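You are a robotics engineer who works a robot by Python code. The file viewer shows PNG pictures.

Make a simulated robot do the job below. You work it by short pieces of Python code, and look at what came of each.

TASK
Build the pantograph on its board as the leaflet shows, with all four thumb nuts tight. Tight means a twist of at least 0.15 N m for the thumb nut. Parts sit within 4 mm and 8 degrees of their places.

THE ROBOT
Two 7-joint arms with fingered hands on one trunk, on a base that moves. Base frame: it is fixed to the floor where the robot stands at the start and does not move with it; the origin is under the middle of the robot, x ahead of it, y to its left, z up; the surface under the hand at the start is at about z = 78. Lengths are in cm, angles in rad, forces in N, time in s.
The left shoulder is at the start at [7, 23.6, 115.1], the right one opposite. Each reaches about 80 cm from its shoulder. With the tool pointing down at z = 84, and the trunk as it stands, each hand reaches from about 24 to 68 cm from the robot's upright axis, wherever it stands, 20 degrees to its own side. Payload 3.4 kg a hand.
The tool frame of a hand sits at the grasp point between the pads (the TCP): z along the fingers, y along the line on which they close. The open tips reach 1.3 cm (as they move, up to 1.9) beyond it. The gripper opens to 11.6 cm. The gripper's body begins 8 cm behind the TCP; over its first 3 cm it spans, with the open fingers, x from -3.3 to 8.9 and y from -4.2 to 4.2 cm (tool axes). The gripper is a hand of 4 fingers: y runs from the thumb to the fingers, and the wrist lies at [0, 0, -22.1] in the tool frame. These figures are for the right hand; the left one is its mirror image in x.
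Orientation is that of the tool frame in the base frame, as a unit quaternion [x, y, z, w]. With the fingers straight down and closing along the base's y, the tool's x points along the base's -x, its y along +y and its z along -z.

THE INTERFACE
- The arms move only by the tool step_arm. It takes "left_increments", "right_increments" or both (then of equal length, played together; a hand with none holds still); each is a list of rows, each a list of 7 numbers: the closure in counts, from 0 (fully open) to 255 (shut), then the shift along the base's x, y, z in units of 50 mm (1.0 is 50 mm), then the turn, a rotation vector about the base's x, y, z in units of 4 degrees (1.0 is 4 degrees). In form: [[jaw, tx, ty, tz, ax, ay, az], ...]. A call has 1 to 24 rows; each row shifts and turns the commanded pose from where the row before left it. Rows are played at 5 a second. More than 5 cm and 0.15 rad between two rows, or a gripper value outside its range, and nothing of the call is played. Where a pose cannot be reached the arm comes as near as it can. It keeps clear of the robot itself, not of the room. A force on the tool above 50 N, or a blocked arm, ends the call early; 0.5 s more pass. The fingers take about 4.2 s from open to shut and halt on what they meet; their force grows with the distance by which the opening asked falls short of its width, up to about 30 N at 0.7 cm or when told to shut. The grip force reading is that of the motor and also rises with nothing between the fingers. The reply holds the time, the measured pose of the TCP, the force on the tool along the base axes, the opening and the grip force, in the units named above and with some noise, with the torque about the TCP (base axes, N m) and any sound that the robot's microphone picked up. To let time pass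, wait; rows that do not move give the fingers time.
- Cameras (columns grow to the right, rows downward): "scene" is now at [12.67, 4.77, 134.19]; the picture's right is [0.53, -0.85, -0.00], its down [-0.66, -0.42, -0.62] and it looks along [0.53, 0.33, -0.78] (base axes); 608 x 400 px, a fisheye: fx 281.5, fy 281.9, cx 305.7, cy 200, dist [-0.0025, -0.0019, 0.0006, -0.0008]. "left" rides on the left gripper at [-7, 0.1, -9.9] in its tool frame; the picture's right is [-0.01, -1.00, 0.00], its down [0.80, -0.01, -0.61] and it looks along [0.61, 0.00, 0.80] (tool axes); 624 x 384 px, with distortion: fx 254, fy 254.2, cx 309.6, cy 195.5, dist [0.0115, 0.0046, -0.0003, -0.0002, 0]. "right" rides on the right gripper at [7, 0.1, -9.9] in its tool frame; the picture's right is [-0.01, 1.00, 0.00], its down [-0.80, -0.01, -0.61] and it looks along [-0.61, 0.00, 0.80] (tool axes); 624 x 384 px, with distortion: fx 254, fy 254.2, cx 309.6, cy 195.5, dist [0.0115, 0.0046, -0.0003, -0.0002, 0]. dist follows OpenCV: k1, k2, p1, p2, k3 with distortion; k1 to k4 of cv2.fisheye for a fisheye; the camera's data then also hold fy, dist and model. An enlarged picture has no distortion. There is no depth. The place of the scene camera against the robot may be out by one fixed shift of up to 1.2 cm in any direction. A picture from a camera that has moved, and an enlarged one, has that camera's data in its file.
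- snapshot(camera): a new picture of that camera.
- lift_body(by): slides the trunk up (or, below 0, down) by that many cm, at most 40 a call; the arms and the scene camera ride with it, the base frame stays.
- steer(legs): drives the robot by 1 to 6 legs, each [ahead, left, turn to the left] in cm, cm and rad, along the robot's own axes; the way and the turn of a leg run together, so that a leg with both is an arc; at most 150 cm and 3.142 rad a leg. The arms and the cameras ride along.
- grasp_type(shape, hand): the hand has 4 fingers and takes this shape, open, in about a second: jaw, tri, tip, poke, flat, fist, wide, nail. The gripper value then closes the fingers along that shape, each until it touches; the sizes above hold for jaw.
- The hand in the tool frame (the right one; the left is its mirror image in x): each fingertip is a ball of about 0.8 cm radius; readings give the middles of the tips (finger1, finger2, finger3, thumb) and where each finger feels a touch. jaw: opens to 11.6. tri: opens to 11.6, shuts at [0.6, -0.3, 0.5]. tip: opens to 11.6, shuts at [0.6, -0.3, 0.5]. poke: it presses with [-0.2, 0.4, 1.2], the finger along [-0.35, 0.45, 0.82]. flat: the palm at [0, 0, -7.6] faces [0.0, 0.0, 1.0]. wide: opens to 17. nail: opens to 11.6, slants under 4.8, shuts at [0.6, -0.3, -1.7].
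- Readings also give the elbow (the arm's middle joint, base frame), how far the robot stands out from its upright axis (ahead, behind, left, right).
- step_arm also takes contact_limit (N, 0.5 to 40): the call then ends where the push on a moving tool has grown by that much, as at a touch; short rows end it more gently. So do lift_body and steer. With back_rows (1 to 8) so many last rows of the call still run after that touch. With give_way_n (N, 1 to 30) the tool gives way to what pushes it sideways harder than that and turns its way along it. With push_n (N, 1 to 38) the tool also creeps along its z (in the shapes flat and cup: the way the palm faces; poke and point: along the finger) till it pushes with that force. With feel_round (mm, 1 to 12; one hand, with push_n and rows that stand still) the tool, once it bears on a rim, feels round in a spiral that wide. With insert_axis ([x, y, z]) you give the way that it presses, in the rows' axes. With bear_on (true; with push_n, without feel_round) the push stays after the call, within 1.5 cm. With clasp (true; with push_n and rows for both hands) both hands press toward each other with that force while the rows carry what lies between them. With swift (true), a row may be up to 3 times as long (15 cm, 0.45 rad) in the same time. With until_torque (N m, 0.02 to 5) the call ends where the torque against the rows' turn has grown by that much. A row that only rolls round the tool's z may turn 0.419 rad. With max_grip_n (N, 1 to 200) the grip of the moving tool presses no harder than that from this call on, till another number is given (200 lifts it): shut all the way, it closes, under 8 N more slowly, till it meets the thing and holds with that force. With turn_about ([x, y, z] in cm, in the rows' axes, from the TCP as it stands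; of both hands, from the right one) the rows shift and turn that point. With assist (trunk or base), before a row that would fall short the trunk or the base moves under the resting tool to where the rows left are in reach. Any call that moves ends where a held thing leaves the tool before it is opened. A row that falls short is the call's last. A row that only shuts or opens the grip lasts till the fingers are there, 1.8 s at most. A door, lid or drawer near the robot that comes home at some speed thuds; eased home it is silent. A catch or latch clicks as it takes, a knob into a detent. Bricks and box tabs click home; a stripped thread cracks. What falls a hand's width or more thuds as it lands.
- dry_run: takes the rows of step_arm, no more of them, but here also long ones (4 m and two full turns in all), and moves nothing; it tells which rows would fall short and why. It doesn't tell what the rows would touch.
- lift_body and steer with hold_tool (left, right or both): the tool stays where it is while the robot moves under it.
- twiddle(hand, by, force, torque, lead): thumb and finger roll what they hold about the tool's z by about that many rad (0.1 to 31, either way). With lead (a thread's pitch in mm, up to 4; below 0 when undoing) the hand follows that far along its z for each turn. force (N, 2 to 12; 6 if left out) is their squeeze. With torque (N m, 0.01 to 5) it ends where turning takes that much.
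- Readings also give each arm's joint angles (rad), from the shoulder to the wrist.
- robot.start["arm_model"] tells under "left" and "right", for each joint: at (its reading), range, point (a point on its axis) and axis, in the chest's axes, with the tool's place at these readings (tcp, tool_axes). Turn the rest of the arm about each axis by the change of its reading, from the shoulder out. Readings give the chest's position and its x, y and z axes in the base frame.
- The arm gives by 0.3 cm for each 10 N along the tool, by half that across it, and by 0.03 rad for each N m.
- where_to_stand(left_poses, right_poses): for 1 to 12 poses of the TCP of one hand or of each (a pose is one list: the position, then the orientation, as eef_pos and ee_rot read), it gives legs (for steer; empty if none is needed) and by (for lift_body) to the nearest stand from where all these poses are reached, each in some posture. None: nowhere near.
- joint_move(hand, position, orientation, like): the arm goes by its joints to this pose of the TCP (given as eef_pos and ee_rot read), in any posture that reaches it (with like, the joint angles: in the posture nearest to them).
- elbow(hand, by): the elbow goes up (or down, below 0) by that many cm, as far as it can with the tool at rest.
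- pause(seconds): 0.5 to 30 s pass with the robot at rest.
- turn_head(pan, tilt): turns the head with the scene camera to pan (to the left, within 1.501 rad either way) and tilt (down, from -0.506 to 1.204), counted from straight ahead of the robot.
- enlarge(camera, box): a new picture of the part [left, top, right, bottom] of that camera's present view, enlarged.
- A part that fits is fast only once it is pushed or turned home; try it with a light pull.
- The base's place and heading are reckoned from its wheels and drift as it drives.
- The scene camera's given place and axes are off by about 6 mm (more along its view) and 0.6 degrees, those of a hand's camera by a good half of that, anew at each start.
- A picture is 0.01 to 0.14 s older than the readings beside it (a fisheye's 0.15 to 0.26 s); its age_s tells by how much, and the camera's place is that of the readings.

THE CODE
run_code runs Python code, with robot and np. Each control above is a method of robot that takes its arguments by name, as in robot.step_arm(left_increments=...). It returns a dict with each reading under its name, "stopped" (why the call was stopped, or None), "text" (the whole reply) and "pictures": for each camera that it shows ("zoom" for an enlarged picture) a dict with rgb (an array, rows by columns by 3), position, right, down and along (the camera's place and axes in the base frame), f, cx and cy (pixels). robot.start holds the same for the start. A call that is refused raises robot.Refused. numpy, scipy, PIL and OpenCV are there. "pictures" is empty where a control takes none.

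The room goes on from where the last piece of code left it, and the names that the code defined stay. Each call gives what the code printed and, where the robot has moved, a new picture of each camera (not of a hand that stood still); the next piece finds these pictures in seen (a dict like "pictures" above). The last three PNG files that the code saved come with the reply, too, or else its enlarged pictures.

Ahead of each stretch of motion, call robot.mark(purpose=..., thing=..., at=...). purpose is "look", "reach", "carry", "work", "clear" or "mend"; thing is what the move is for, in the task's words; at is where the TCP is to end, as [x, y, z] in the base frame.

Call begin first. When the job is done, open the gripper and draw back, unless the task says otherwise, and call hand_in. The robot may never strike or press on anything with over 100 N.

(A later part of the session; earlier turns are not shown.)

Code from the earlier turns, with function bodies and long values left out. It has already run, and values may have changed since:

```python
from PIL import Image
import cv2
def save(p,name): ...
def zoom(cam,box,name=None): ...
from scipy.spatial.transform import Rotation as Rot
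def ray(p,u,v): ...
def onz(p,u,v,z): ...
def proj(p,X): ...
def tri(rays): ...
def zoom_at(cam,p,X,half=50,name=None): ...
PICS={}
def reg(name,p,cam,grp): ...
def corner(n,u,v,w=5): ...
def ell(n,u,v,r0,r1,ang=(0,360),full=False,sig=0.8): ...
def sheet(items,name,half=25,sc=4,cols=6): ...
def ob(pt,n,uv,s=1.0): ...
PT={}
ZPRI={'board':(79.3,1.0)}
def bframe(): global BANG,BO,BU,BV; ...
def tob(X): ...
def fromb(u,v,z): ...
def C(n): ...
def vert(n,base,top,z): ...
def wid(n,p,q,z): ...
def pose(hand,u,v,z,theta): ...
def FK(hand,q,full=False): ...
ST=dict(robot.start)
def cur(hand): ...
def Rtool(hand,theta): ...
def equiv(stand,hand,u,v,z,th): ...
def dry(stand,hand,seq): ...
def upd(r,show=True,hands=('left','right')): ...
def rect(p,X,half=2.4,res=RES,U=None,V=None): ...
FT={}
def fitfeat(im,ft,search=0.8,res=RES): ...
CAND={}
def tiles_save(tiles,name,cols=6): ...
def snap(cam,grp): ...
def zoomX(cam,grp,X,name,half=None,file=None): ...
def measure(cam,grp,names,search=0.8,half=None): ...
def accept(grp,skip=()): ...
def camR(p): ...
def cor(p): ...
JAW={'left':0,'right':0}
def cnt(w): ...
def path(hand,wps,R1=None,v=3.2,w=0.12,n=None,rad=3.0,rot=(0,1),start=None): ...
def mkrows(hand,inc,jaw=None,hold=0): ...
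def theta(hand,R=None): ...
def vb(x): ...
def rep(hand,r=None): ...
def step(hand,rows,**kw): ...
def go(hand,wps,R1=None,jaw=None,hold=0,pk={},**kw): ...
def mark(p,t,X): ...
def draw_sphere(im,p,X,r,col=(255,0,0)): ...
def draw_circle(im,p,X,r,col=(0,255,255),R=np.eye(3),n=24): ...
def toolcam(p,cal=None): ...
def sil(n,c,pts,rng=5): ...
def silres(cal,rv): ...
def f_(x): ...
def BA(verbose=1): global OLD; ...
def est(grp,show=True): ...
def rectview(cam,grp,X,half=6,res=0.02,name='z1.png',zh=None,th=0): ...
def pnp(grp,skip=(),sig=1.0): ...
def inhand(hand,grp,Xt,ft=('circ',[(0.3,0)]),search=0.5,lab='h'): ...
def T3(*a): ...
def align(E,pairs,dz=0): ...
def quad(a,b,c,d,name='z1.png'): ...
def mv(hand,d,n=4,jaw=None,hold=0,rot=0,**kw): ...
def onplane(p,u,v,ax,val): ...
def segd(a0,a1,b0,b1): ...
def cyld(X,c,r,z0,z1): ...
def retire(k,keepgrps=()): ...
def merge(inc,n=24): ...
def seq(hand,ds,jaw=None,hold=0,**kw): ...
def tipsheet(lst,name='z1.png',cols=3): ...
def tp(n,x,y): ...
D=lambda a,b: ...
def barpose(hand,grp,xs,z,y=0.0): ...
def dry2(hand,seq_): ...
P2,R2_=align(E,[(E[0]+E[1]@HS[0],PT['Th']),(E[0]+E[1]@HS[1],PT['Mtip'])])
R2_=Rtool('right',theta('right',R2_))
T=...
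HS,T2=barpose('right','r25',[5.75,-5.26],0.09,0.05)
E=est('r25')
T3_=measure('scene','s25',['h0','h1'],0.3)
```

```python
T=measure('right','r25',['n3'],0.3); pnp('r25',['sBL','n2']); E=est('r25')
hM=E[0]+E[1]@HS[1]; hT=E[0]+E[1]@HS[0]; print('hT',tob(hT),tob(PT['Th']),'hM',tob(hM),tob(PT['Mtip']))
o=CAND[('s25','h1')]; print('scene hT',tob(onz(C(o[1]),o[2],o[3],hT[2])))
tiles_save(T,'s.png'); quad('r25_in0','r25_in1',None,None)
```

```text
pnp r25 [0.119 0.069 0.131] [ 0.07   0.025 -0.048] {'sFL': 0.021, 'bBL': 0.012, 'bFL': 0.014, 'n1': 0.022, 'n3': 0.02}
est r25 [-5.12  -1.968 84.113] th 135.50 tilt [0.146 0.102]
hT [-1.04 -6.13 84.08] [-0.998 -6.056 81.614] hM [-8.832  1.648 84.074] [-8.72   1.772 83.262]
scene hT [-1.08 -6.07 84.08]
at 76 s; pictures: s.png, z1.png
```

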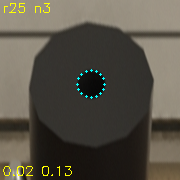

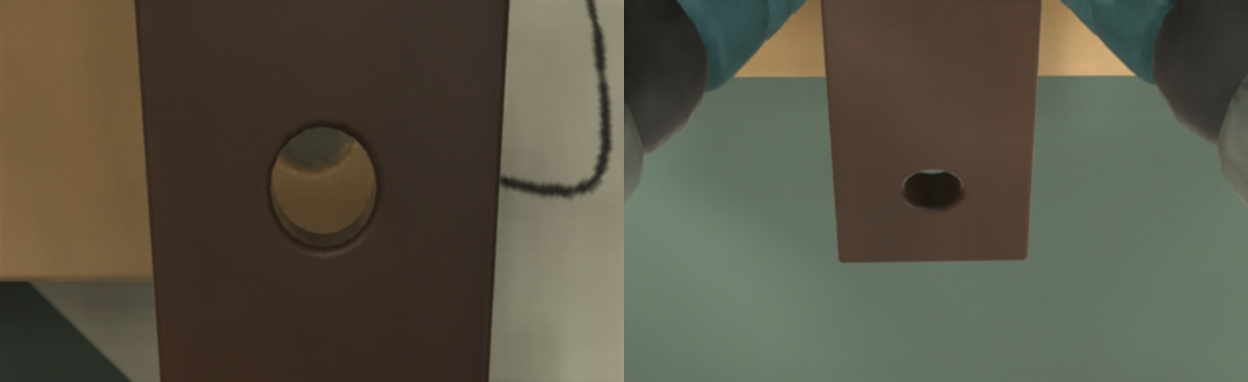

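```python
accept('r25',['sBL','n2']); accept('s25',['h0','h1'])
P2,R2_=align(E,[(hT,PT['Th']),(hM,PT['Mtip'])],dz=-0.3)
r=go('right',[P2],R2_,pk=dict(start=E,n=3))
def chkS2(g):
    global E,HS,hM,hT
    T=measure('right',g,['sFL','bBL','bFL','n3','n1'],0.3); HS,T2=barpose('right',g,[5.8,-5.21],0.06,0.05); pnp(g); E=est(g)
    hM=E[0]+E[1]@HS[1]; hT=E[0]+E[1]@HS[0]; print('hT',tob(hT),vb(PT['Th']-hT),'hM',tob(hM),vb(PT['Mtip']-hM))
    tiles_save(T+T2,'s.png',7); quad(g+'_in0',g+'_in1',None,None)
chkS2('r26')
```

```text
align [ 0.079  0.101 -0.3  ] deg -0.44
right t 76.8 pos [-5.059 -1.867 83.89 ] th 134.98 tilt [0.18 0.27] F [-0.707 -0.142  1.3  ] T [ 0.018 -0.008  0.03 ] w 1.62 g 9.2 stopped None
   tips [[1.87, 1.59, 0.39], [-1.88, 1.61, 0.43], [-1.84, -1.52, 0.4], [1.83, -1.56, 0.43]] q [1.283, -0.049, -1.618, 1.665, 1.274, -1.571, -0.628] elbow [ 25.298  -0.446 107.28 ] chest [9.93, -3.98, 115.08]
    {'right_touch': [[1.93, 1.06, 0.42], [-1.83, 0.96, 0.5], [-1.89, -0.96, 0.4], [1.84, -0.9, 0.4]], "right joints allow a turn about the tool's z of": [3.84, -2.269]}
inhand r26_in0 [5.742 0.118 0.06 ]
inhand r26_in1 [-5.208  0.022  0.06 ]
bar  [[ 5.734  0.118  0.113]
 [-5.275  0.021  0.113]] cost 9.880359157079557e-28
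pnp r26 [ 0.001 -0.045  0.004] [ 0.048  0.042 -0.031] {'sFL': 0.015, 'bBL': 0.005, 'bFL': 0.02, 'n3': 0.006, 'n1': 0.012}
est r26 [-5.109 -1.885 83.897] th 135.00 tilt [0.199 0.162]
hT [-1.137 -6.022 83.786] [ 0.139 -0.034 -2.172] hM [-8.854  1.83  83.781] [ 0.134 -0.058 -0.519]
at 77 s; pictures: scene, s.png, z1.png
```

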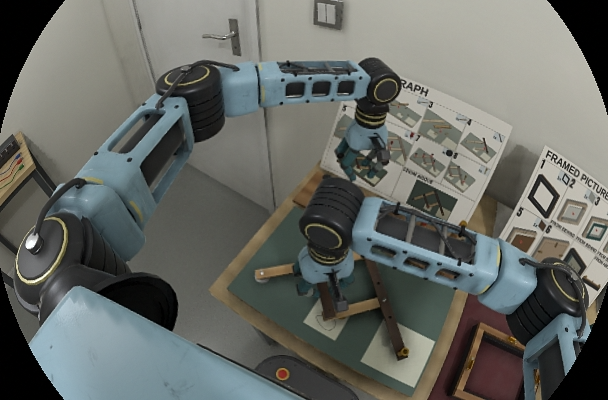

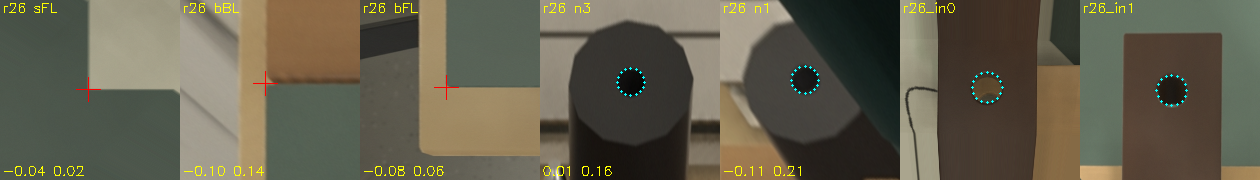

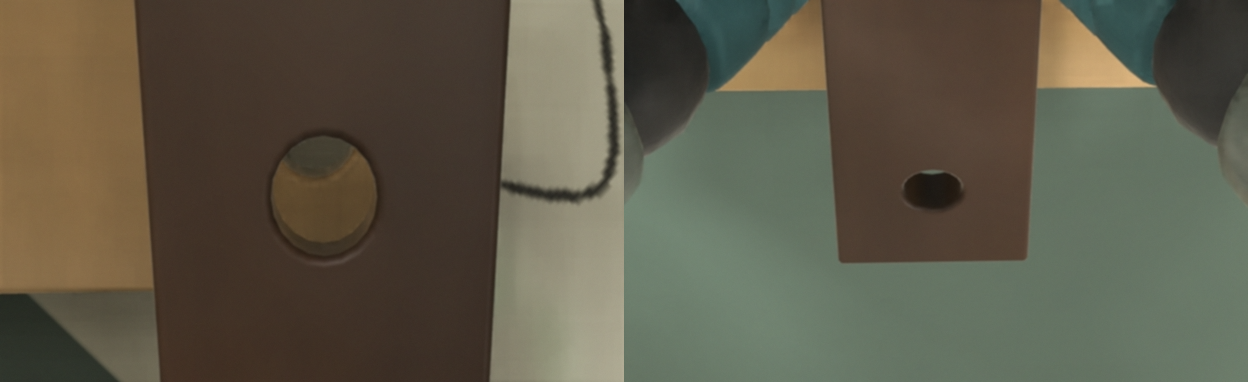

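```python
accept('r26')
r=seq('right',[(0.12,-0.04,0),(0,0,-0.1)]+[(0,0,-0.2)]*4,contact_limit=3)
chkS2('r27')
```

```text
right t 78.6 pos [-5.017 -1.949 83.07 ] th 134.98 tilt [0.292 0.292] F [0.968 0.251 0.1  ] T [ 0.028 -0.011  0.04 ] w 1.62 g 9.5 stopped None
   tips [[1.87, 1.59, 0.39], [-1.88, 1.61, 0.43], [-1.84, -1.52, 0.4], [1.83, -1.56, 0.43]] q [1.269, -0.045, -1.634, 1.66, 1.26, -1.555, -0.63] elbow [ 25.208  -0.322 106.85 ] chest [9.92, -3.98, 115.08]
    {'right_touch': [[1.89, 1.11, 0.43], [-1.89, 0.99, 0.46], [-1.88, -1.02, 0.39], [1.92, -0.93, 0.47]], "right joints allow a turn about the tool's z of": [3.84, -2.269]}
inhand r27_in0 [5.78  0.168 0.06 ]
inhand r27_in1 [-5.186  0.01   0.06 ]
bar  [[ 5.775  0.168  0.098]
 [-5.234  0.009  0.098]] cost 3.944364711415821e-27
pnp r27 [0.09  0.098 0.102] [-0.097  0.006 -0.087] {'sFL': 0.062, 'bBL': 0.039, 'bFL': 0.092, 'n3': 0.018, 'n1': 0.021}
est r27 [-4.991 -1.948 82.942] th 135.04 tilt [0.213 0.364]
hT [-1.024 -6.147 82.832] [ 0.026  0.091 -1.218] hM [-8.701  1.744 82.853] [-0.018  0.028  0.409]
at 79 s; pictures: scene, right, s.png, z1.png
```

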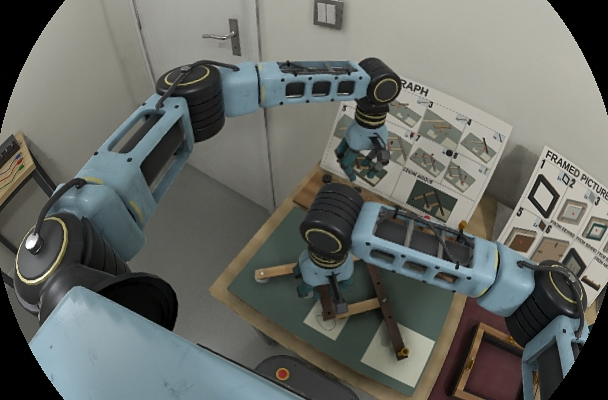

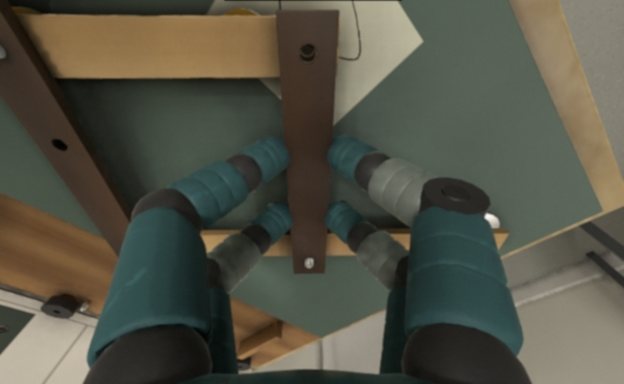

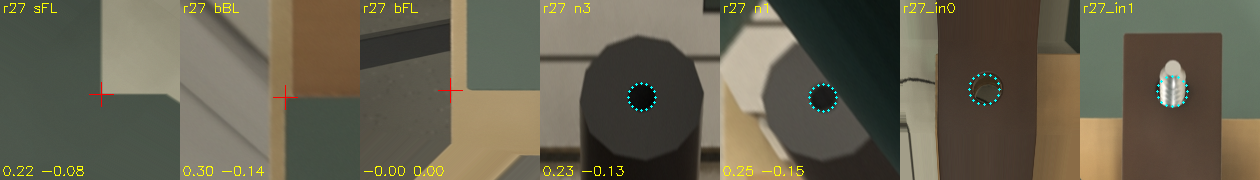

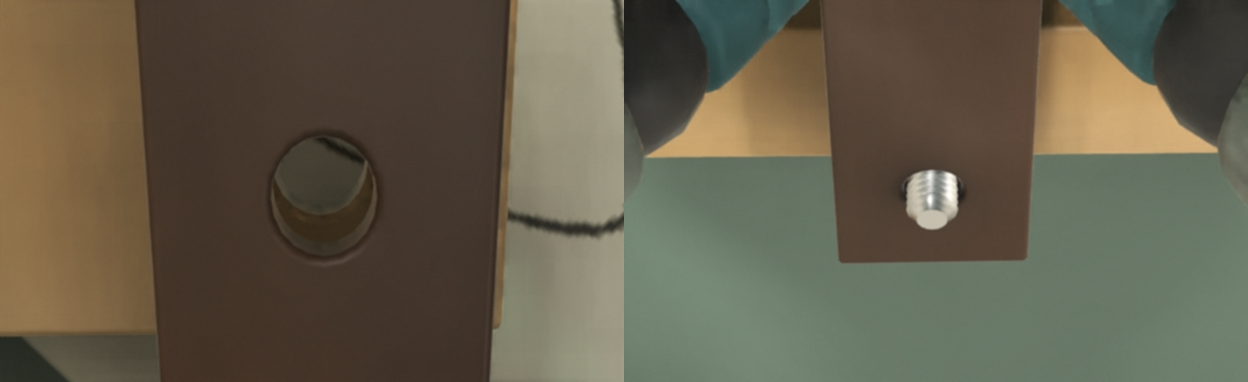

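```python
CAND.clear()
r=seq('right',[(0,0,-0.17)]*5,contact_limit=2.5)
chkS2('r28')
```

```text
right t 80.6 pos [-4.846 -1.847 82.3  ] th 134.98 tilt [0.18 0.27] F [-0.51  -0.979  2.5  ] T [ 0.    0.   -0.03] w 1.58 g 8.6 stopped None
   tips [[1.87, 1.59, 0.39], [-1.88, 1.61, 0.43], [-1.84, -1.52, 0.4], [1.89, -1.56, 0.49]] q [1.257, -0.044, -1.646, 1.653, 1.248, -1.541, -0.635] elbow [ 25.38    0.018 106.68 ] chest [9.9, -3.99, 115.08]
    {'right_touch': [[1.93, 1.05, 0.37], [-1.9, 0.91, 0.48], [-1.9, -0.96, 0.45], [1.91, -0.99, 0.44]], "right joints allow a turn about the tool's z of": [4.014, -2.269]}
inhand r28_in0 [5.818 0.058 0.06 ]
inhand r28_in1 [-5.23   0.066  0.06 ]
bar  [[ 5.823  0.058  0.026]
 [-5.187  0.066  0.026]] cost 7.779125050623118e-24
pnp r28 [ 0.101  0.    -0.019] [-0.003  0.005  0.007] {'sFL': 0.027, 'bBL': 0.015, 'bFL': 0.044, 'n3': 0.042, 'n1': 0.436}
est r28 [-4.919 -1.914 82.226] th 135.00 tilt [0.199 0.209]
hT [-0.843 -6.073 82.198] [-0.155  0.017 -0.585] hM [-8.633  1.707 82.2  ] [-0.086  0.065  1.062]
at 81 s; pictures: scene, right, s.png, z1.png
```

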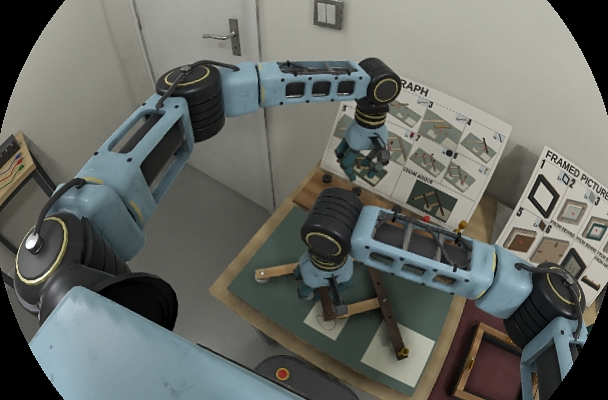

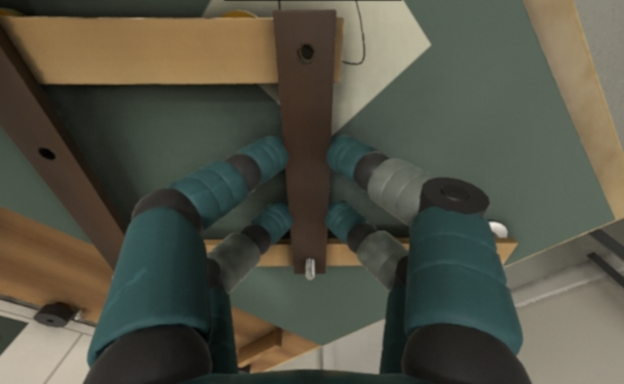

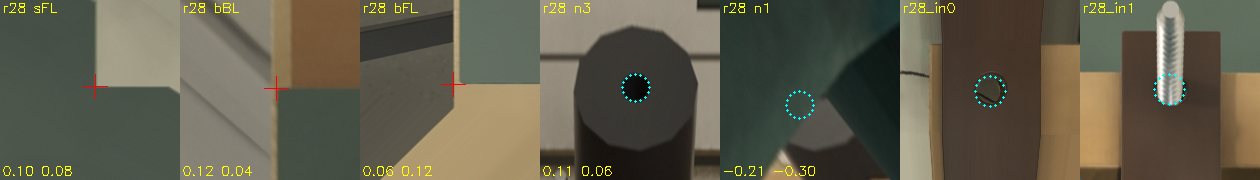

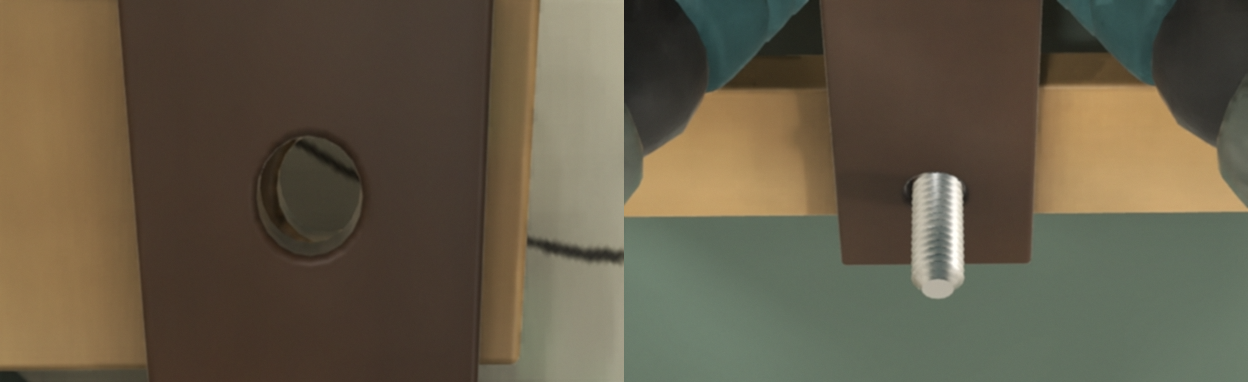

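```python
CAND.clear()
r=seq('right',[(-0.06,-0.04,0.05)])
mark('clear','short dark bar',E[0]+[0,0,6])
step('right',mkrows('right',[],cnt(2.8),hold=1)+mkrows('right',path('right',[E[0]+[0,0,6]],start=E,n=4)))
PT['Th2']=fromb(-0.98,-6.05,82.1); FT['Th2']=FT['Th']
T=measure('right','r29',['sFL','bFL','n3','Th2'],0.3)+measure('scene','s29',['bFL','sFL','pFL','bBL','Th2'],0.2); tiles_save(T,'s.png',9)
quad('r29_Th2',None,None,None)
mark('reach','red tracer pin',PT['red'])
r=upd(robot.grasp_type(shape='tip',hand='right'),False); rep('right',r)
```

```text
right t 81.1 pos [-4.846 -1.847 82.28 ] th 134.98 tilt [0.18 0.27] F [-0.695 -0.903  4.1  ] T [-0.048 -0.013  0.02 ] w 1.58 g 8.7 stopped None
   tips [[1.87, 1.59, 0.39], [-1.88, 1.61, 0.43], [-1.84, -1.52, 0.4], [1.89, -1.56, 0.49]] q [1.257, -0.044, -1.648, 1.651, 1.248, -1.541, -0.637] elbow [ 25.38    0.018 106.68 ] chest [9.88, -4.0, 115.09]
    {'right_touch': [[1.94, 0.99, 0.45], [-2.04, 0.95, 0.53], [-1.91, -0.99, 0.42], [1.92, -1.04, 0.44]], "right joints allow a turn about the tool's z of": [4.014, -2.269]}
right t 84.0 pos [-5.046 -2.045 88.14 ] th 134.98 tilt [0.18 0.27] F [-0.875 -0.289 -1.2  ] T [-0.013 -0.005 -0.01 ] w 2.77 g 0.1 stopped None
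   tips [[1.93, 2.22, 0.52], [-1.89, 2.2, 0.52], [-1.87, -2.21, 0.52], [1.95, -2.19, 0.55]] q [1.332, -0.047, -1.538, 1.709, 1.333, -1.649, -0.607] elbow [ 25.559   0.085 108.57 ] chest [9.92, -3.99, 115.08]
    {"right joints allow a turn about the tool's z of": [3.665, -2.269]}
right t 85.0 pos [-5.048 -2.023 88.15 ] th 134.98 tilt [0.18 0.27] F [ 1.093 -0.233  0.8  ] T [-0.005  0.013 -0.04 ] w 11.48 g 0.1 stopped None
   tips [[1.95, 6.41, 0.51], [-1.94, 6.43, 0.53], [-1.83, -6.44, 0.48], [1.93, -6.52, 0.5]] q [1.332, -0.047, -1.538, 1.709, 1.333, -1.651, -0.607] elbow [ 25.559   0.085 108.57 ] chest [9.92, -3.98, 115.08]
at 85 s; pictures: scene, right, s.png, z1.png
```

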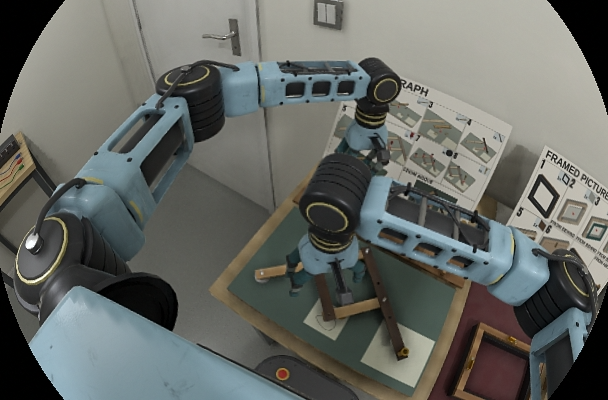

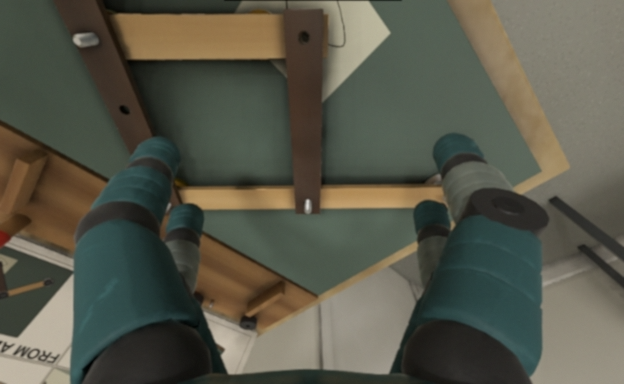

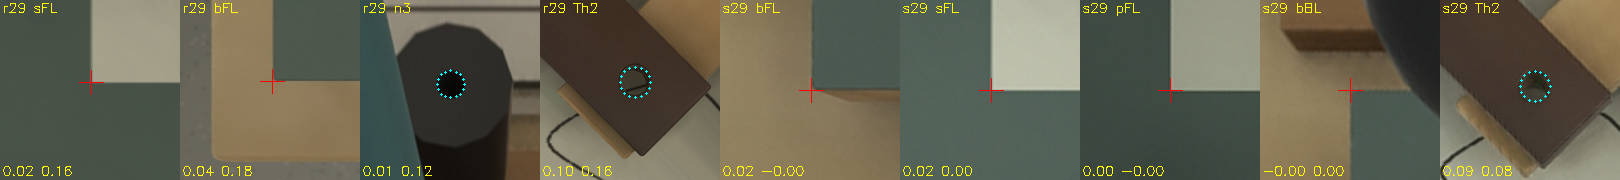

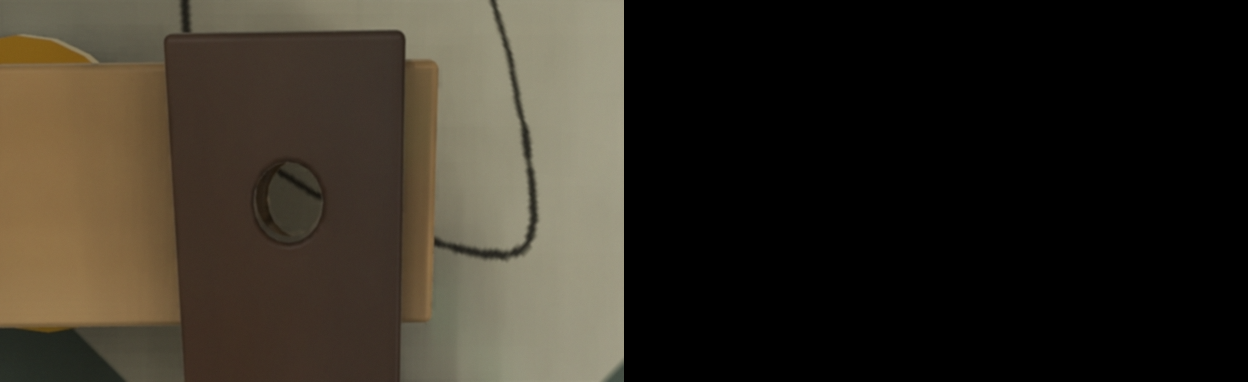

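```python
accept('r29'); accept('s29'); ZPRI['Th2']=(82.11,0.04)
r=go('right',[fromb(7,9,90),fromb(8.0,24.5,90)],Rtool('right',100),jaw=cnt(3.0),pk=dict(n=18,rad=8))
zoomX('scene','s30',fromb(8,24.5,89),'s30_h',45,'z1.png');
```

```text
right t 89.4 pos [ 8.105 24.574 90.11 ] th 99.97 tilt [0.253 0.203] F [ 1.001 -0.195  0.5  ] T [ 0.023  0.055 -0.01 ] w 2.85 g 0.1 stopped None
   tips [[1.9, 2.33, 0.57], [-1.83, 2.33, 0.52], [-1.96, -2.25, 0.55], [1.84, -2.27, 0.38]] q [1.436, 0.049, -1.396, 0.862, 1.354, -1.607, -0.942] elbow [ 27.811   0.987 111.88 ] chest [9.97, -4.06, 115.02]
    {"right joints allow a turn about the tool's z of": [4.014, -1.92]}
at 89 s; pictures: scene, right, z1.png
```

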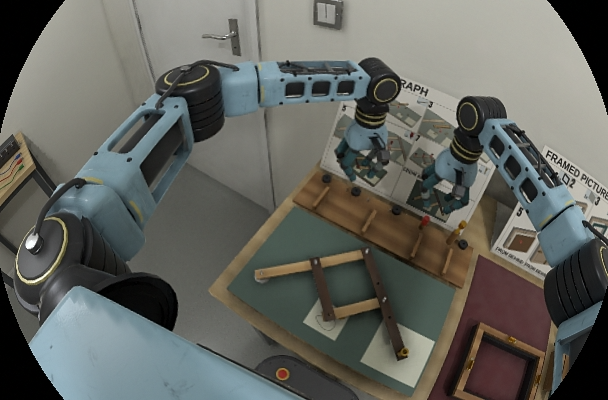

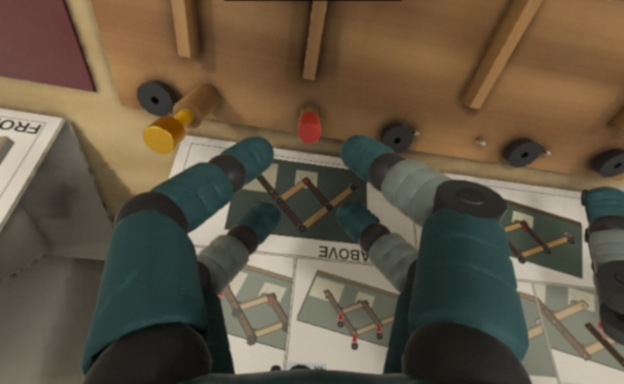

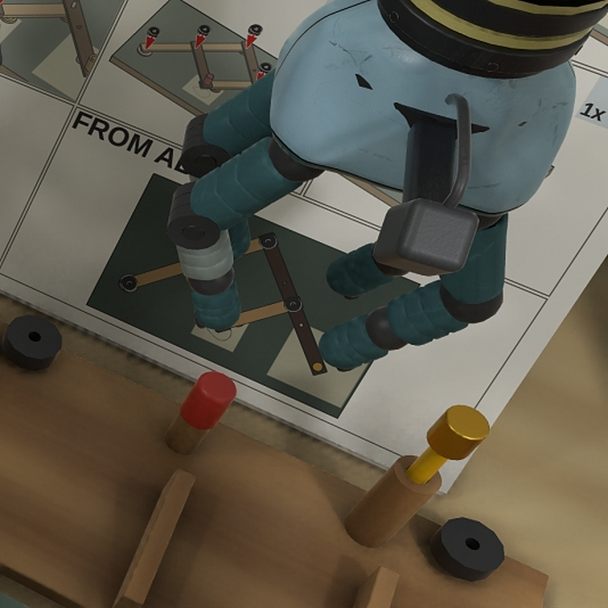

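```python
print(ST['right_shape'])
FT['red']=('circ',[(0.76,0)]); FT['pen']=('circ',[(0.76,0)])
T=measure('right','r30',['n1','n2','n3','n4','red','pen'],0.3)+measure('scene','s30',['bFL','sFL','pFL','bBL','pBR','Th2','n3','n4','Q'],0.2)+measure('left','l30',['n1','n2','n3','bBL'],0.3); tiles_save(T,'s.png',8)
pnp('r30',['red','pen']); E=est('r30')
tipsheet([('scene','s30','Btip'),('scene','s30','Atip'),('scene','s30','Mtip')],'z2.png')
im=PICS['r30_red']['rgb'].copy(); p=C('r30_red')
for z in (0,-1.9): draw_circle(im,p,PT['red']+[0,0,z],0.8)
im2=PICS['r30_pen']['rgb'].copy(); p=C('r30_pen')
for z in (0,-1.3): draw_circle(im2,p,PT['pen']+[0,0,z],0.8)
Image.fromarray(np.hstack([im,im2])).save('z1.png')
```

```text
tip
pnp r30 [-0.024  0.131 -0.016] [-0.042  0.003  0.029] {'n1': 0.006, 'n2': 0.004, 'n3': 0.006, 'n4': 0.004}
est r30 [ 8.116 24.556 90.02 ] th 100.04 tilt [0.094 0.083]
at 89 s; pictures: s.png, z2.png, z1.png
```

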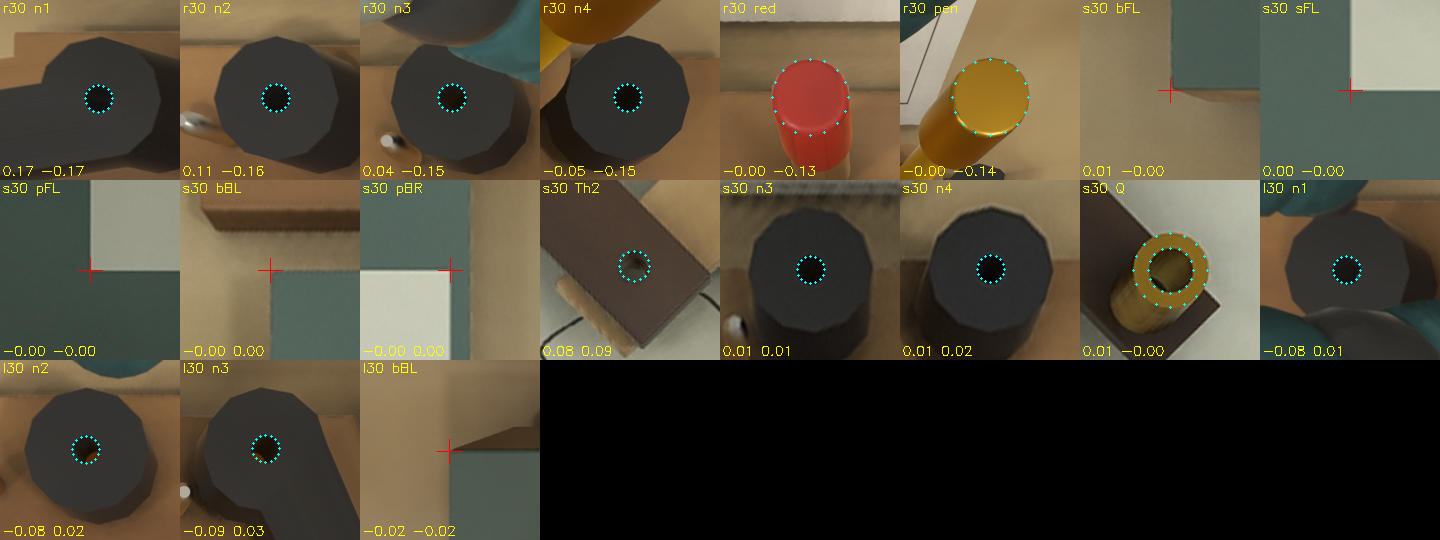

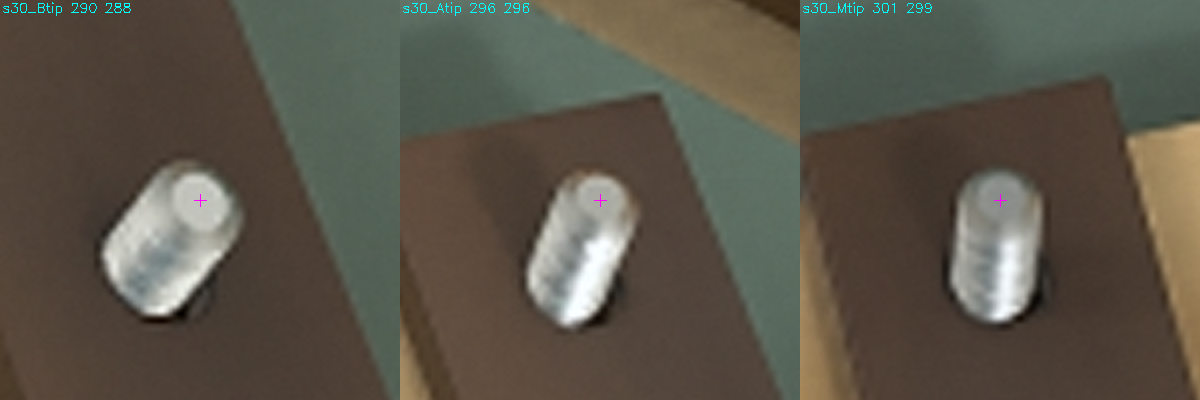

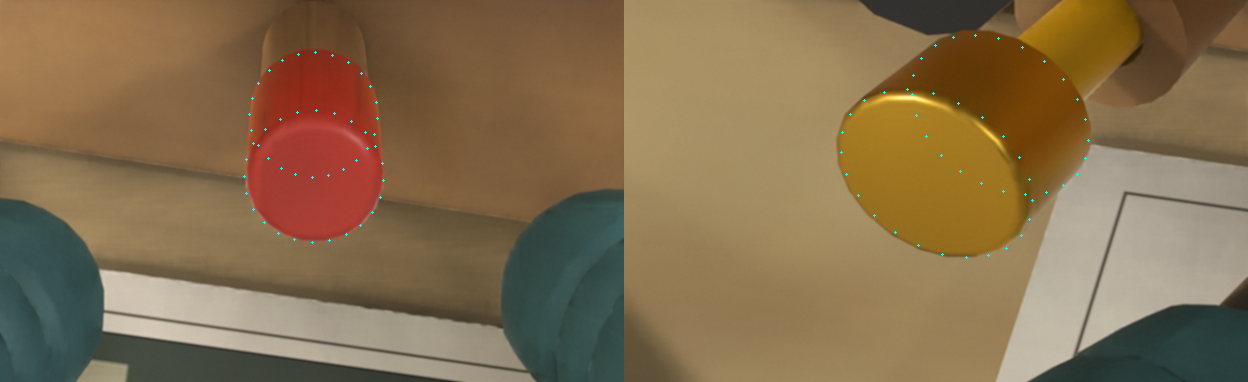

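```python
accept('r30');accept('s30');accept('l30'); BA(0); E=est('r30')
PIN={'right':np.array([1.9,0,0.45]),'left':np.array([-1.9,0,0.45])}
def pinchpose(hand,X,th,pin=None):
    R=Rtool(hand,th); return np.array(X)-R@(PIN[hand] if pin is None else pin),R
for th in (60,80,100,125,150):
    P,R=pinchpose('right',PT['red']-[0,0,0.65],th); print(th,tob(P),end=' '); dry2('right',[tuple(tob(P))+(th,)])
print(tob(PT['Th2']),tob(PT['Th']),tob(PT['red']))
```

```text
est r30 [ 8.117 24.54  89.994] th 100.03 tilt [0.086 0.086]
60 [ 8.965 26.161 82.944] every row is in reach
80 [ 8.345 26.387 82.944] every row is in reach
100 [ 7.685 26.387 82.944] every row is in reach
125 [ 6.925 26.072 82.944] every row is in reach
150 [ 6.369 25.466 82.944] every row is in reach
[-0.888 -5.994 82.132] [-0.989 -6.054 81.607] [ 8.015 24.516 83.144]
at 89 s; pictures: scene
```

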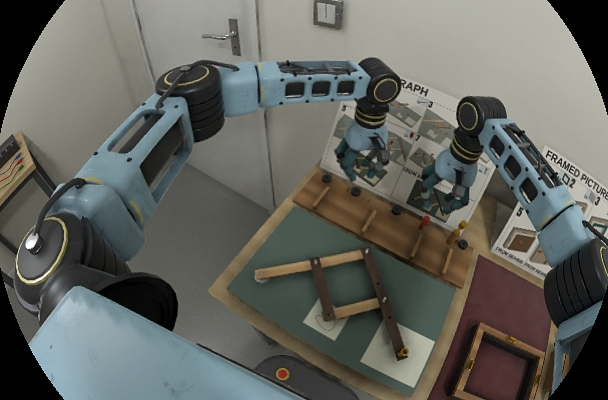

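```python
P,R=pinchpose('right',PT['red']-[0,0,0.7],100)
mark('reach','red tracer pin',P)
r=go('right',[P+[0,0,3],P],R,pk=dict(start=E,n=7,rad=1.5))
T=measure('right','r31',['n2','n3','n4','red'],0.3); pnp('r31'); E=est('r31'); print('red in tool',E[1].T@(PT['red']-E[0]))
X,t=inhand('right','r31',E[1].T@(PT['red']-E[0]),FT['red']); tiles_save(T+[t],'s.png')
```

```text
right t 92.2 pos [ 7.721 26.306 82.78 ] th 100.08 tilt [ 0.216 -0.138] F [-0.088  0.576 -0.4  ] T [0.011 0.028 0.02 ] w 2.85 g 0.1 stopped None
   tips [[1.9, 2.33, 0.57], [-1.83, 2.33, 0.52], [-1.96, -2.25, 0.55], [1.84, -2.27, 0.38]] q [1.346, -0.152, -1.414, 0.45, 1.3, -1.454, -1.14] elbow [ 22.558  -0.394 109.47 ] chest [9.98, -4.07, 115.02]
    {"right joints allow a turn about the tool's z of": [4.189, -1.745]}
pnp r31 [0.008 0.071 0.054] [-0.034  0.006  0.03 ] {'n3': 0.019, 'n4': 0.005, 'red': 0.015}
est r31 [ 7.745 26.323 82.784] th 100.02 tilt [ 0.14  -0.273]
red in tool [ 1.828  0.048 -0.351]
inhand r31_inh [ 1.808  0.05  -0.351]
at 92 s; pictures: scene, right, s.png
```

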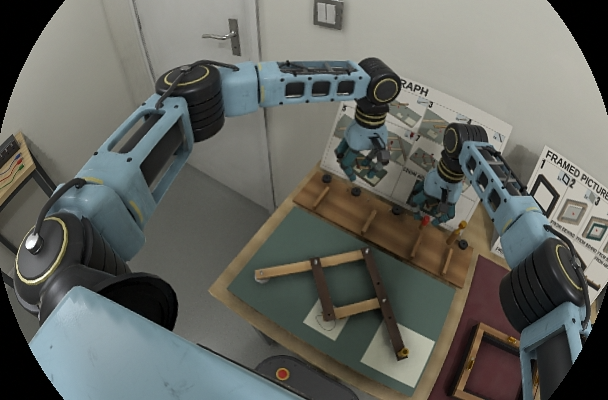

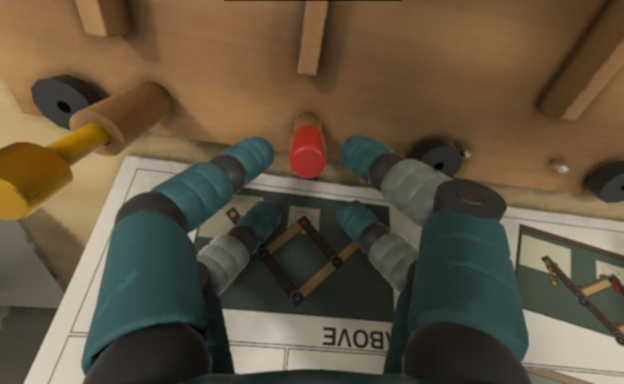

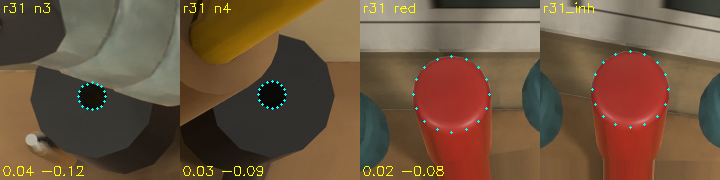

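```python
accept('r31')
d=vb(E[1]@np.array([-0.08,0.04,0])); r=seq('right',[tuple(d)],jaw=[JAW['right'],255],hold=3,max_grip_n=7)
X,t=inhand('right','r32',[1.9,0,-0.35],FT['red']); quad('r32_inh',None,None,None)
```

```text
right t 94.3 pos [ 7.664 26.352 82.86 ] th 100.08 tilt [ 0.203 -0.252] F [-0.583  1.212 -0.5  ] T [ 0.002 -0.022 -0.03 ] w 0.76 g 7.0 stopped None
   tips [[1.89, 1.4, 0.32], [-1.91, 0.7, 0.32], [-1.96, -0.44, 0.4], [1.97, -1.37, 0.37]] q [1.351, -0.168, -1.412, 0.422, 1.302, -1.454, -1.15] elbow [ 22.327  -0.115 109.6  ] chest [9.96, -4.05, 115.02]
    {'left_mean force': [0.18, -0.16, -0.34], 'right_mean force': [-0.12, 0.06, 0.09], 'right_touch': [[1.88, 0.81, 0.32], None, None, [1.91, -0.81, 0.43]], "right joints allow a turn about the tool's z of": [4.189, -1.745]}
inhand r32_inh [ 1.884  0.054 -0.35 ]
at 94 s; pictures: scene, right, z1.png
```

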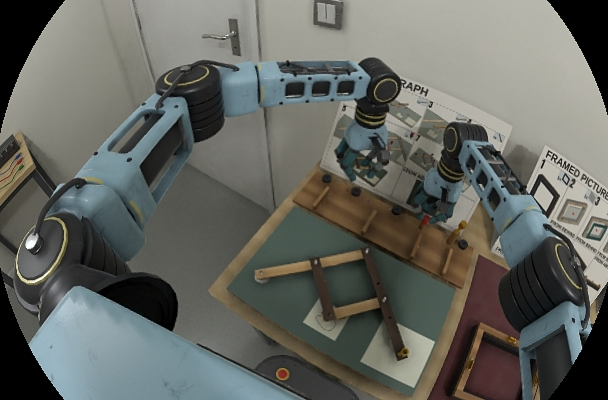

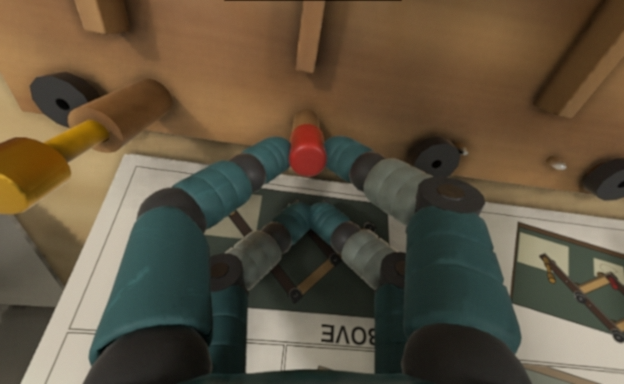

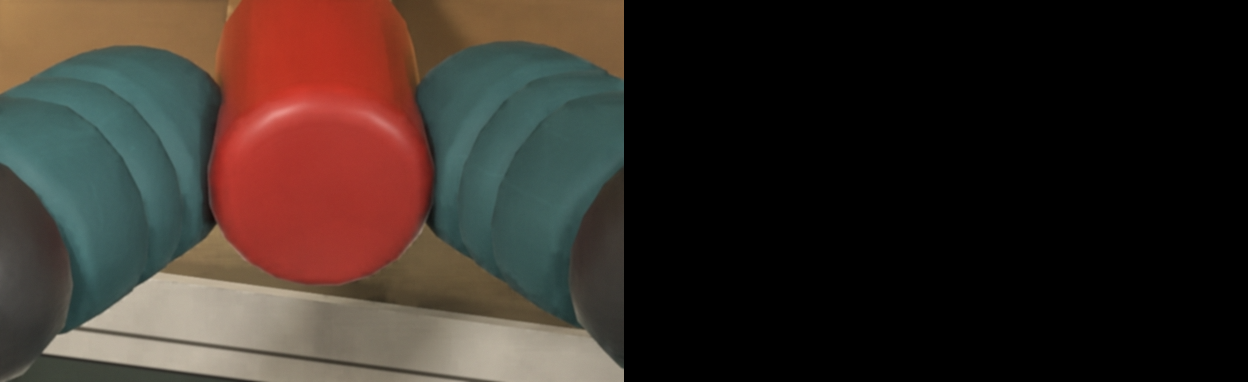

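```python
mark('carry','red tracer pin',pinchpose('right',PT['Th2']+[0,0,1.25],125)[0])
r=seq('right',[(0,0,0.3),(0,0,0.5),(0,0,0.7),(0,0,0.8),(0,0,0.9),(0,0,0.9)])
X,t=inhand('right','r33',[1.9,0,-0.35],FT['red'])
zoomX('scene','s33',PT['red']+[0,0,2.5],'s33_red',20)
reg('r33_p',zoom_at('right',toolcam(PICS['r33']),[1.9,0,1.3],70),'right','r33')
quad('s33_red','r33_p',None,None)
```

```text
right t 96.2 pos [ 7.715 26.503 87.12 ] th 100.08 tilt [ 0.216 -0.138] F [ 0.076  0.185 -0.4  ] T [ 0.015 -0.017  0.01 ] w 0.79 g 6.7 stopped None
   tips [[1.89, 1.4, 0.32], [-1.91, 0.7, 0.32], [-1.96, -0.44, 0.4], [1.97, -1.37, 0.37]] q [1.403, -0.094, -1.379, 0.571, 1.306, -1.543, -1.086] elbow [ 24.279   0.401 111.16 ] chest [9.97, -4.04, 115.02]
    {'right_touch': [[1.89, 0.8, 0.48], None, None, [1.84, -0.65, 0.36]], "right joints allow a turn about the tool's z of": [4.014, -1.92]}
inhand r33_inh [ 1.876  0.096 -0.35 ]
at 96 s; pictures: scene, right, z1.png
```

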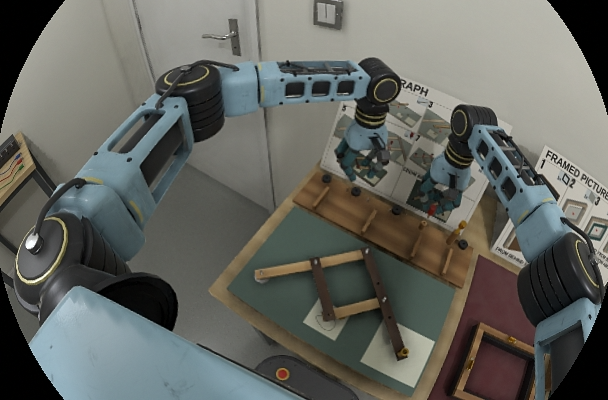

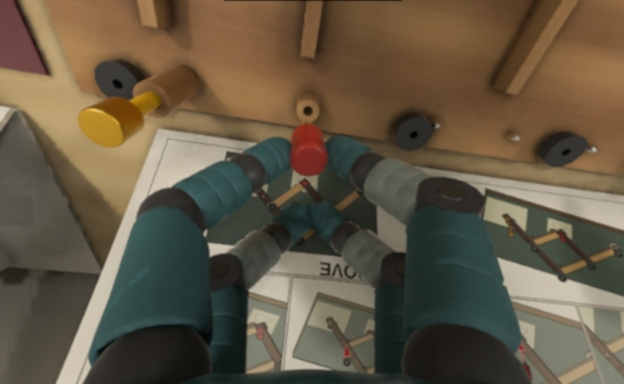

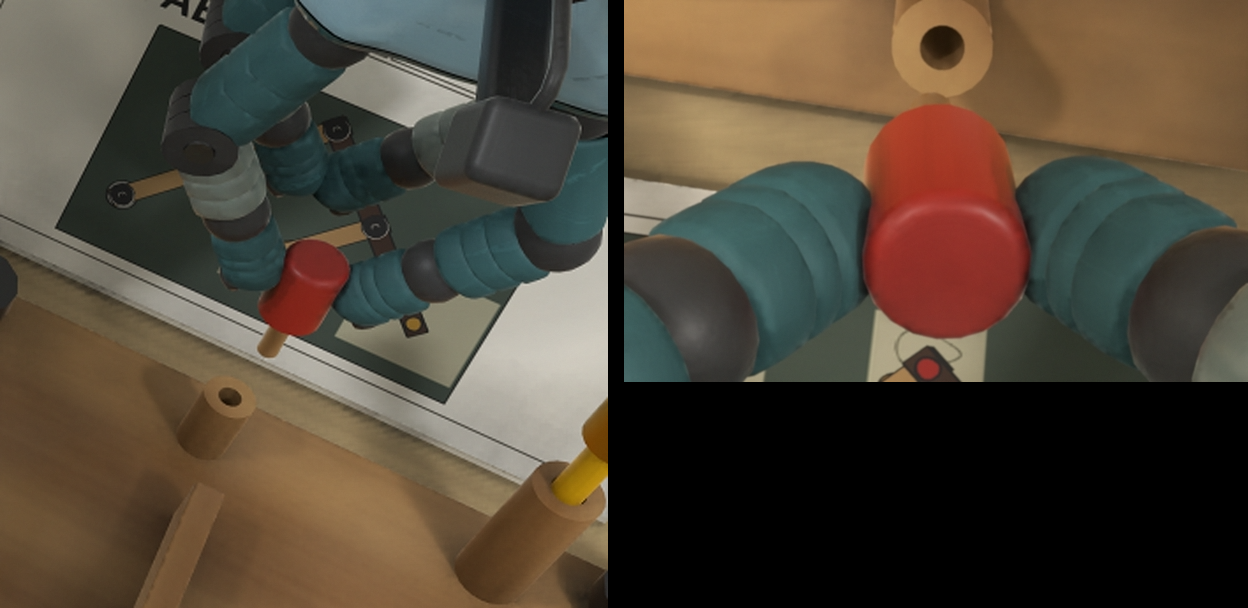

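```python
T=measure('right','r33',['n2','n3','n4'],0.3); pnp('r33'); E=est('r33'); T+=measure('scene','s33',['n3','n4','bBR','pBR'],0.2); pnp('s33'); accept('r33'); accept('s33')
reg('r33_q',zoom_at('right',toolcam(PICS['r33']),[1.9,0,1.6],52),'right','r33')
def pinmodel(p,top,ax,L=1.7,rs=0.27):
    im=p['rgb'].copy(); ax=ax/np.linalg.norm(ax); a_=np.cross(ax,[0.3,1,0]); a_/=np.linalg.norm(a_); R=np.stack([a_,np.cross(ax,a_),ax],1)
    draw_circle(im,p,top+0.1*ax,0.8,R=R); draw_circle(im,p,top+1.9*ax,0.8,R=R); draw_circle(im,p,top+(2+L)*ax,rs,R=R,n=10); return im
top=np.array([1.88,0.09,-0.35]); ax=np.array([0,-0.04,1])
a1=pinmodel(toolcam(PICS['r33_q']),top,ax); a2=pinmodel(C('s33_red'),E[0]+E[1]@top,E[1]@ax)
Image.fromarray(np.hstack([cv2.resize(a1[60:382,160:470],None,fx=2.2,fy=2.2,interpolation=cv2.INTER_CUBIC)[:700],cv2.resize(a2[230:370,240:360],None,fx=5,fy=5,interpolation=cv2.INTER_CUBIC)])).save('z1.png')
```

```text
pnp r33 [-0.081 -0.011 -0.048] [ 0.004 -0.018  0.042] {'n2': 0.012, 'n3': 0.013, 'n4': 0.007}
est r33 [ 7.718 26.374 86.989] th 100.00 tilt [ 0.165 -0.243]
pnp s33 [0.008 0.001 0.006] [-0.008 -0.015  0.003] {'n3': 0.005, 'n4': 0.007, 'bBR': 0.008, 'pBR': 0.011}
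at 96 s; pictures: z1.png
```

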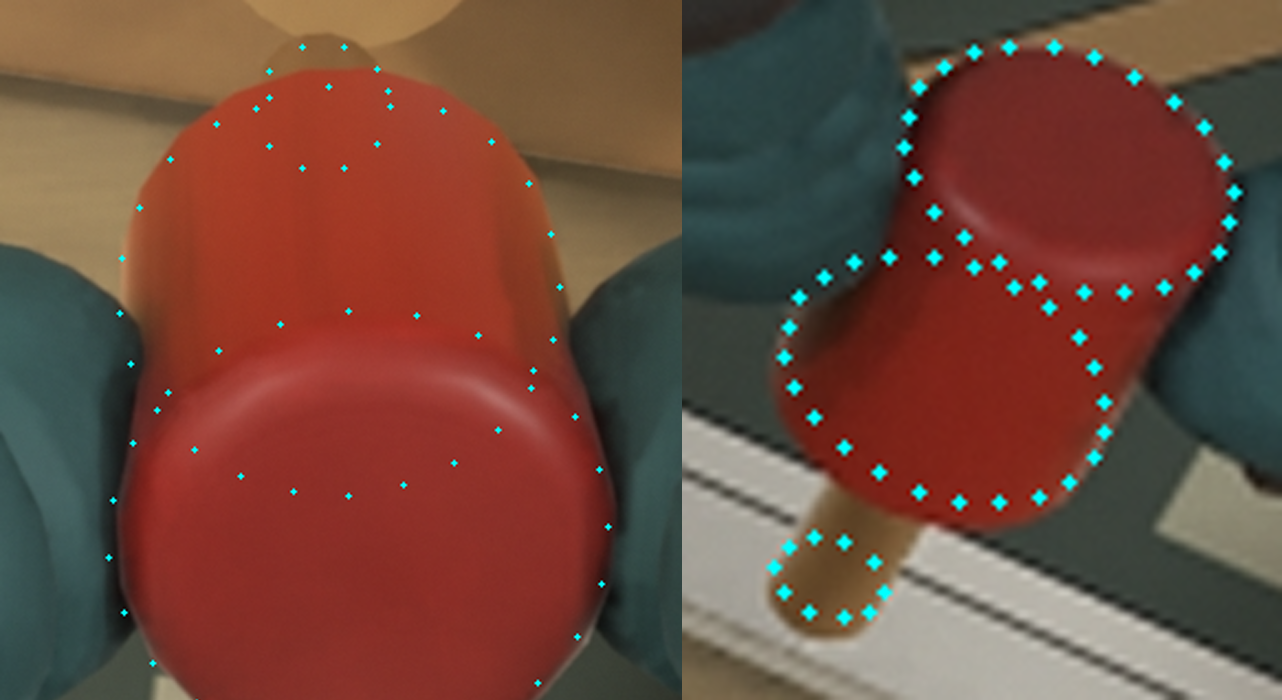

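```python
axr=np.array([0,-0.04,1.]); axr/=np.linalg.norm(axr); tipr=np.array([1.88,-0.065,3.5])
def upright(hand,th,ax):
    R=Rtool(hand,th); c=np.cross(ax,[0,0,1.]); return R@Rot.from_rotvec(c).as_matrix()
R=upright('right',125,axr); print(R@axr)
P=PT['Th2']+[0,0,0.9]-R@tipr
r=go('right',[np.r_[(E[0]-4*BV)[:2],88.6],np.r_[P[:2],88.6],P],R,pk=dict(start=E,v=2.6,rad=2))
def chkred(g,tgt='Th2'):
    global E
    T=measure('right',g,['sFL','sFR','pFL','pBL','bFL'],0.3); pnp(g); E=est(g)
    X,t=inhand('right',g,[1.88,0.09,-0.35],FT['red']); tiles_save(T+[t],'s.png')
    tipw=E[0]+E[1]@tipr; print('tip',tob(tipw),'to go',vb(PT[tgt]-tipw),'axis',vb(E[1]@axr))
    reg(g+'_q',zoom_at('right',toolcam(PICS[g]),[1.9,0,2.6],52),'right',g)
    im=PICS[g+'_q']['rgb'].copy(); draw_circle(im,toolcam(PICS[g+'_q']),tipr,0.27,n=12); draw_circle(im,C(g+'_q'),PT['Th2'],0.3,(0,255,0),n=12)
    s='s'+g[1:]; zoomX('scene',s,PT['Th2']+[0,0,1],s+'_T',20)
    Image.fromarray(np.hstack([cv2.resize(im[30:334,160:464],None,fx=2,fy=2,interpolation=cv2.INTER_CUBIC),PICS[s+'_T']['rgb']])).save('z1.png')
chkred('r34')
```

```text
[ 0. -0. -1.]
right t 101.0 pos [-1.991 -4.309 86.55 ] th 124.95 tilt [-2.241 -1.631] F [-0.685  0.173 -1.   ] T [ 0.015 -0.017 -0.02 ] w 0.88 g 7.2 stopped None
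   tips [[1.95, 1.34, 0.42], [-1.91, 0.7, 0.32], [-1.96, -0.44, 0.4], [1.86, -1.4, 0.35]] q [1.264, 0.087, -1.546, 1.895, 1.292, -1.62, -0.38] elbow [ 28.889  -0.141 106.86 ] chest [9.92, -3.96, 115.0]
    {'right_touch': [[1.98, 0.72, 0.45], None, None, [1.82, -0.78, 0.4]], "right joints allow a turn about the tool's z of": [3.491, -2.618]}
pnp r34 [ 0.042  0.02  -0.048] [-0.001  0.034 -0.01 ] {'sFL': 0.006, 'sFR': 0.009, 'pBL': 0.005, 'bFL': 0.003}
est r34 [-2.067 -4.397 86.528] th 124.92 tilt [-2.364 -1.461]
inhand r34_inh [ 1.844 -0.006 -0.35 ]
tip [-1.082 -5.991 83.024] to go [ 0.194 -0.004 -0.892] axis [-0.009 -0.003 -1.   ]
at 101 s; pictures: scene, right, s.png, z1.png
```

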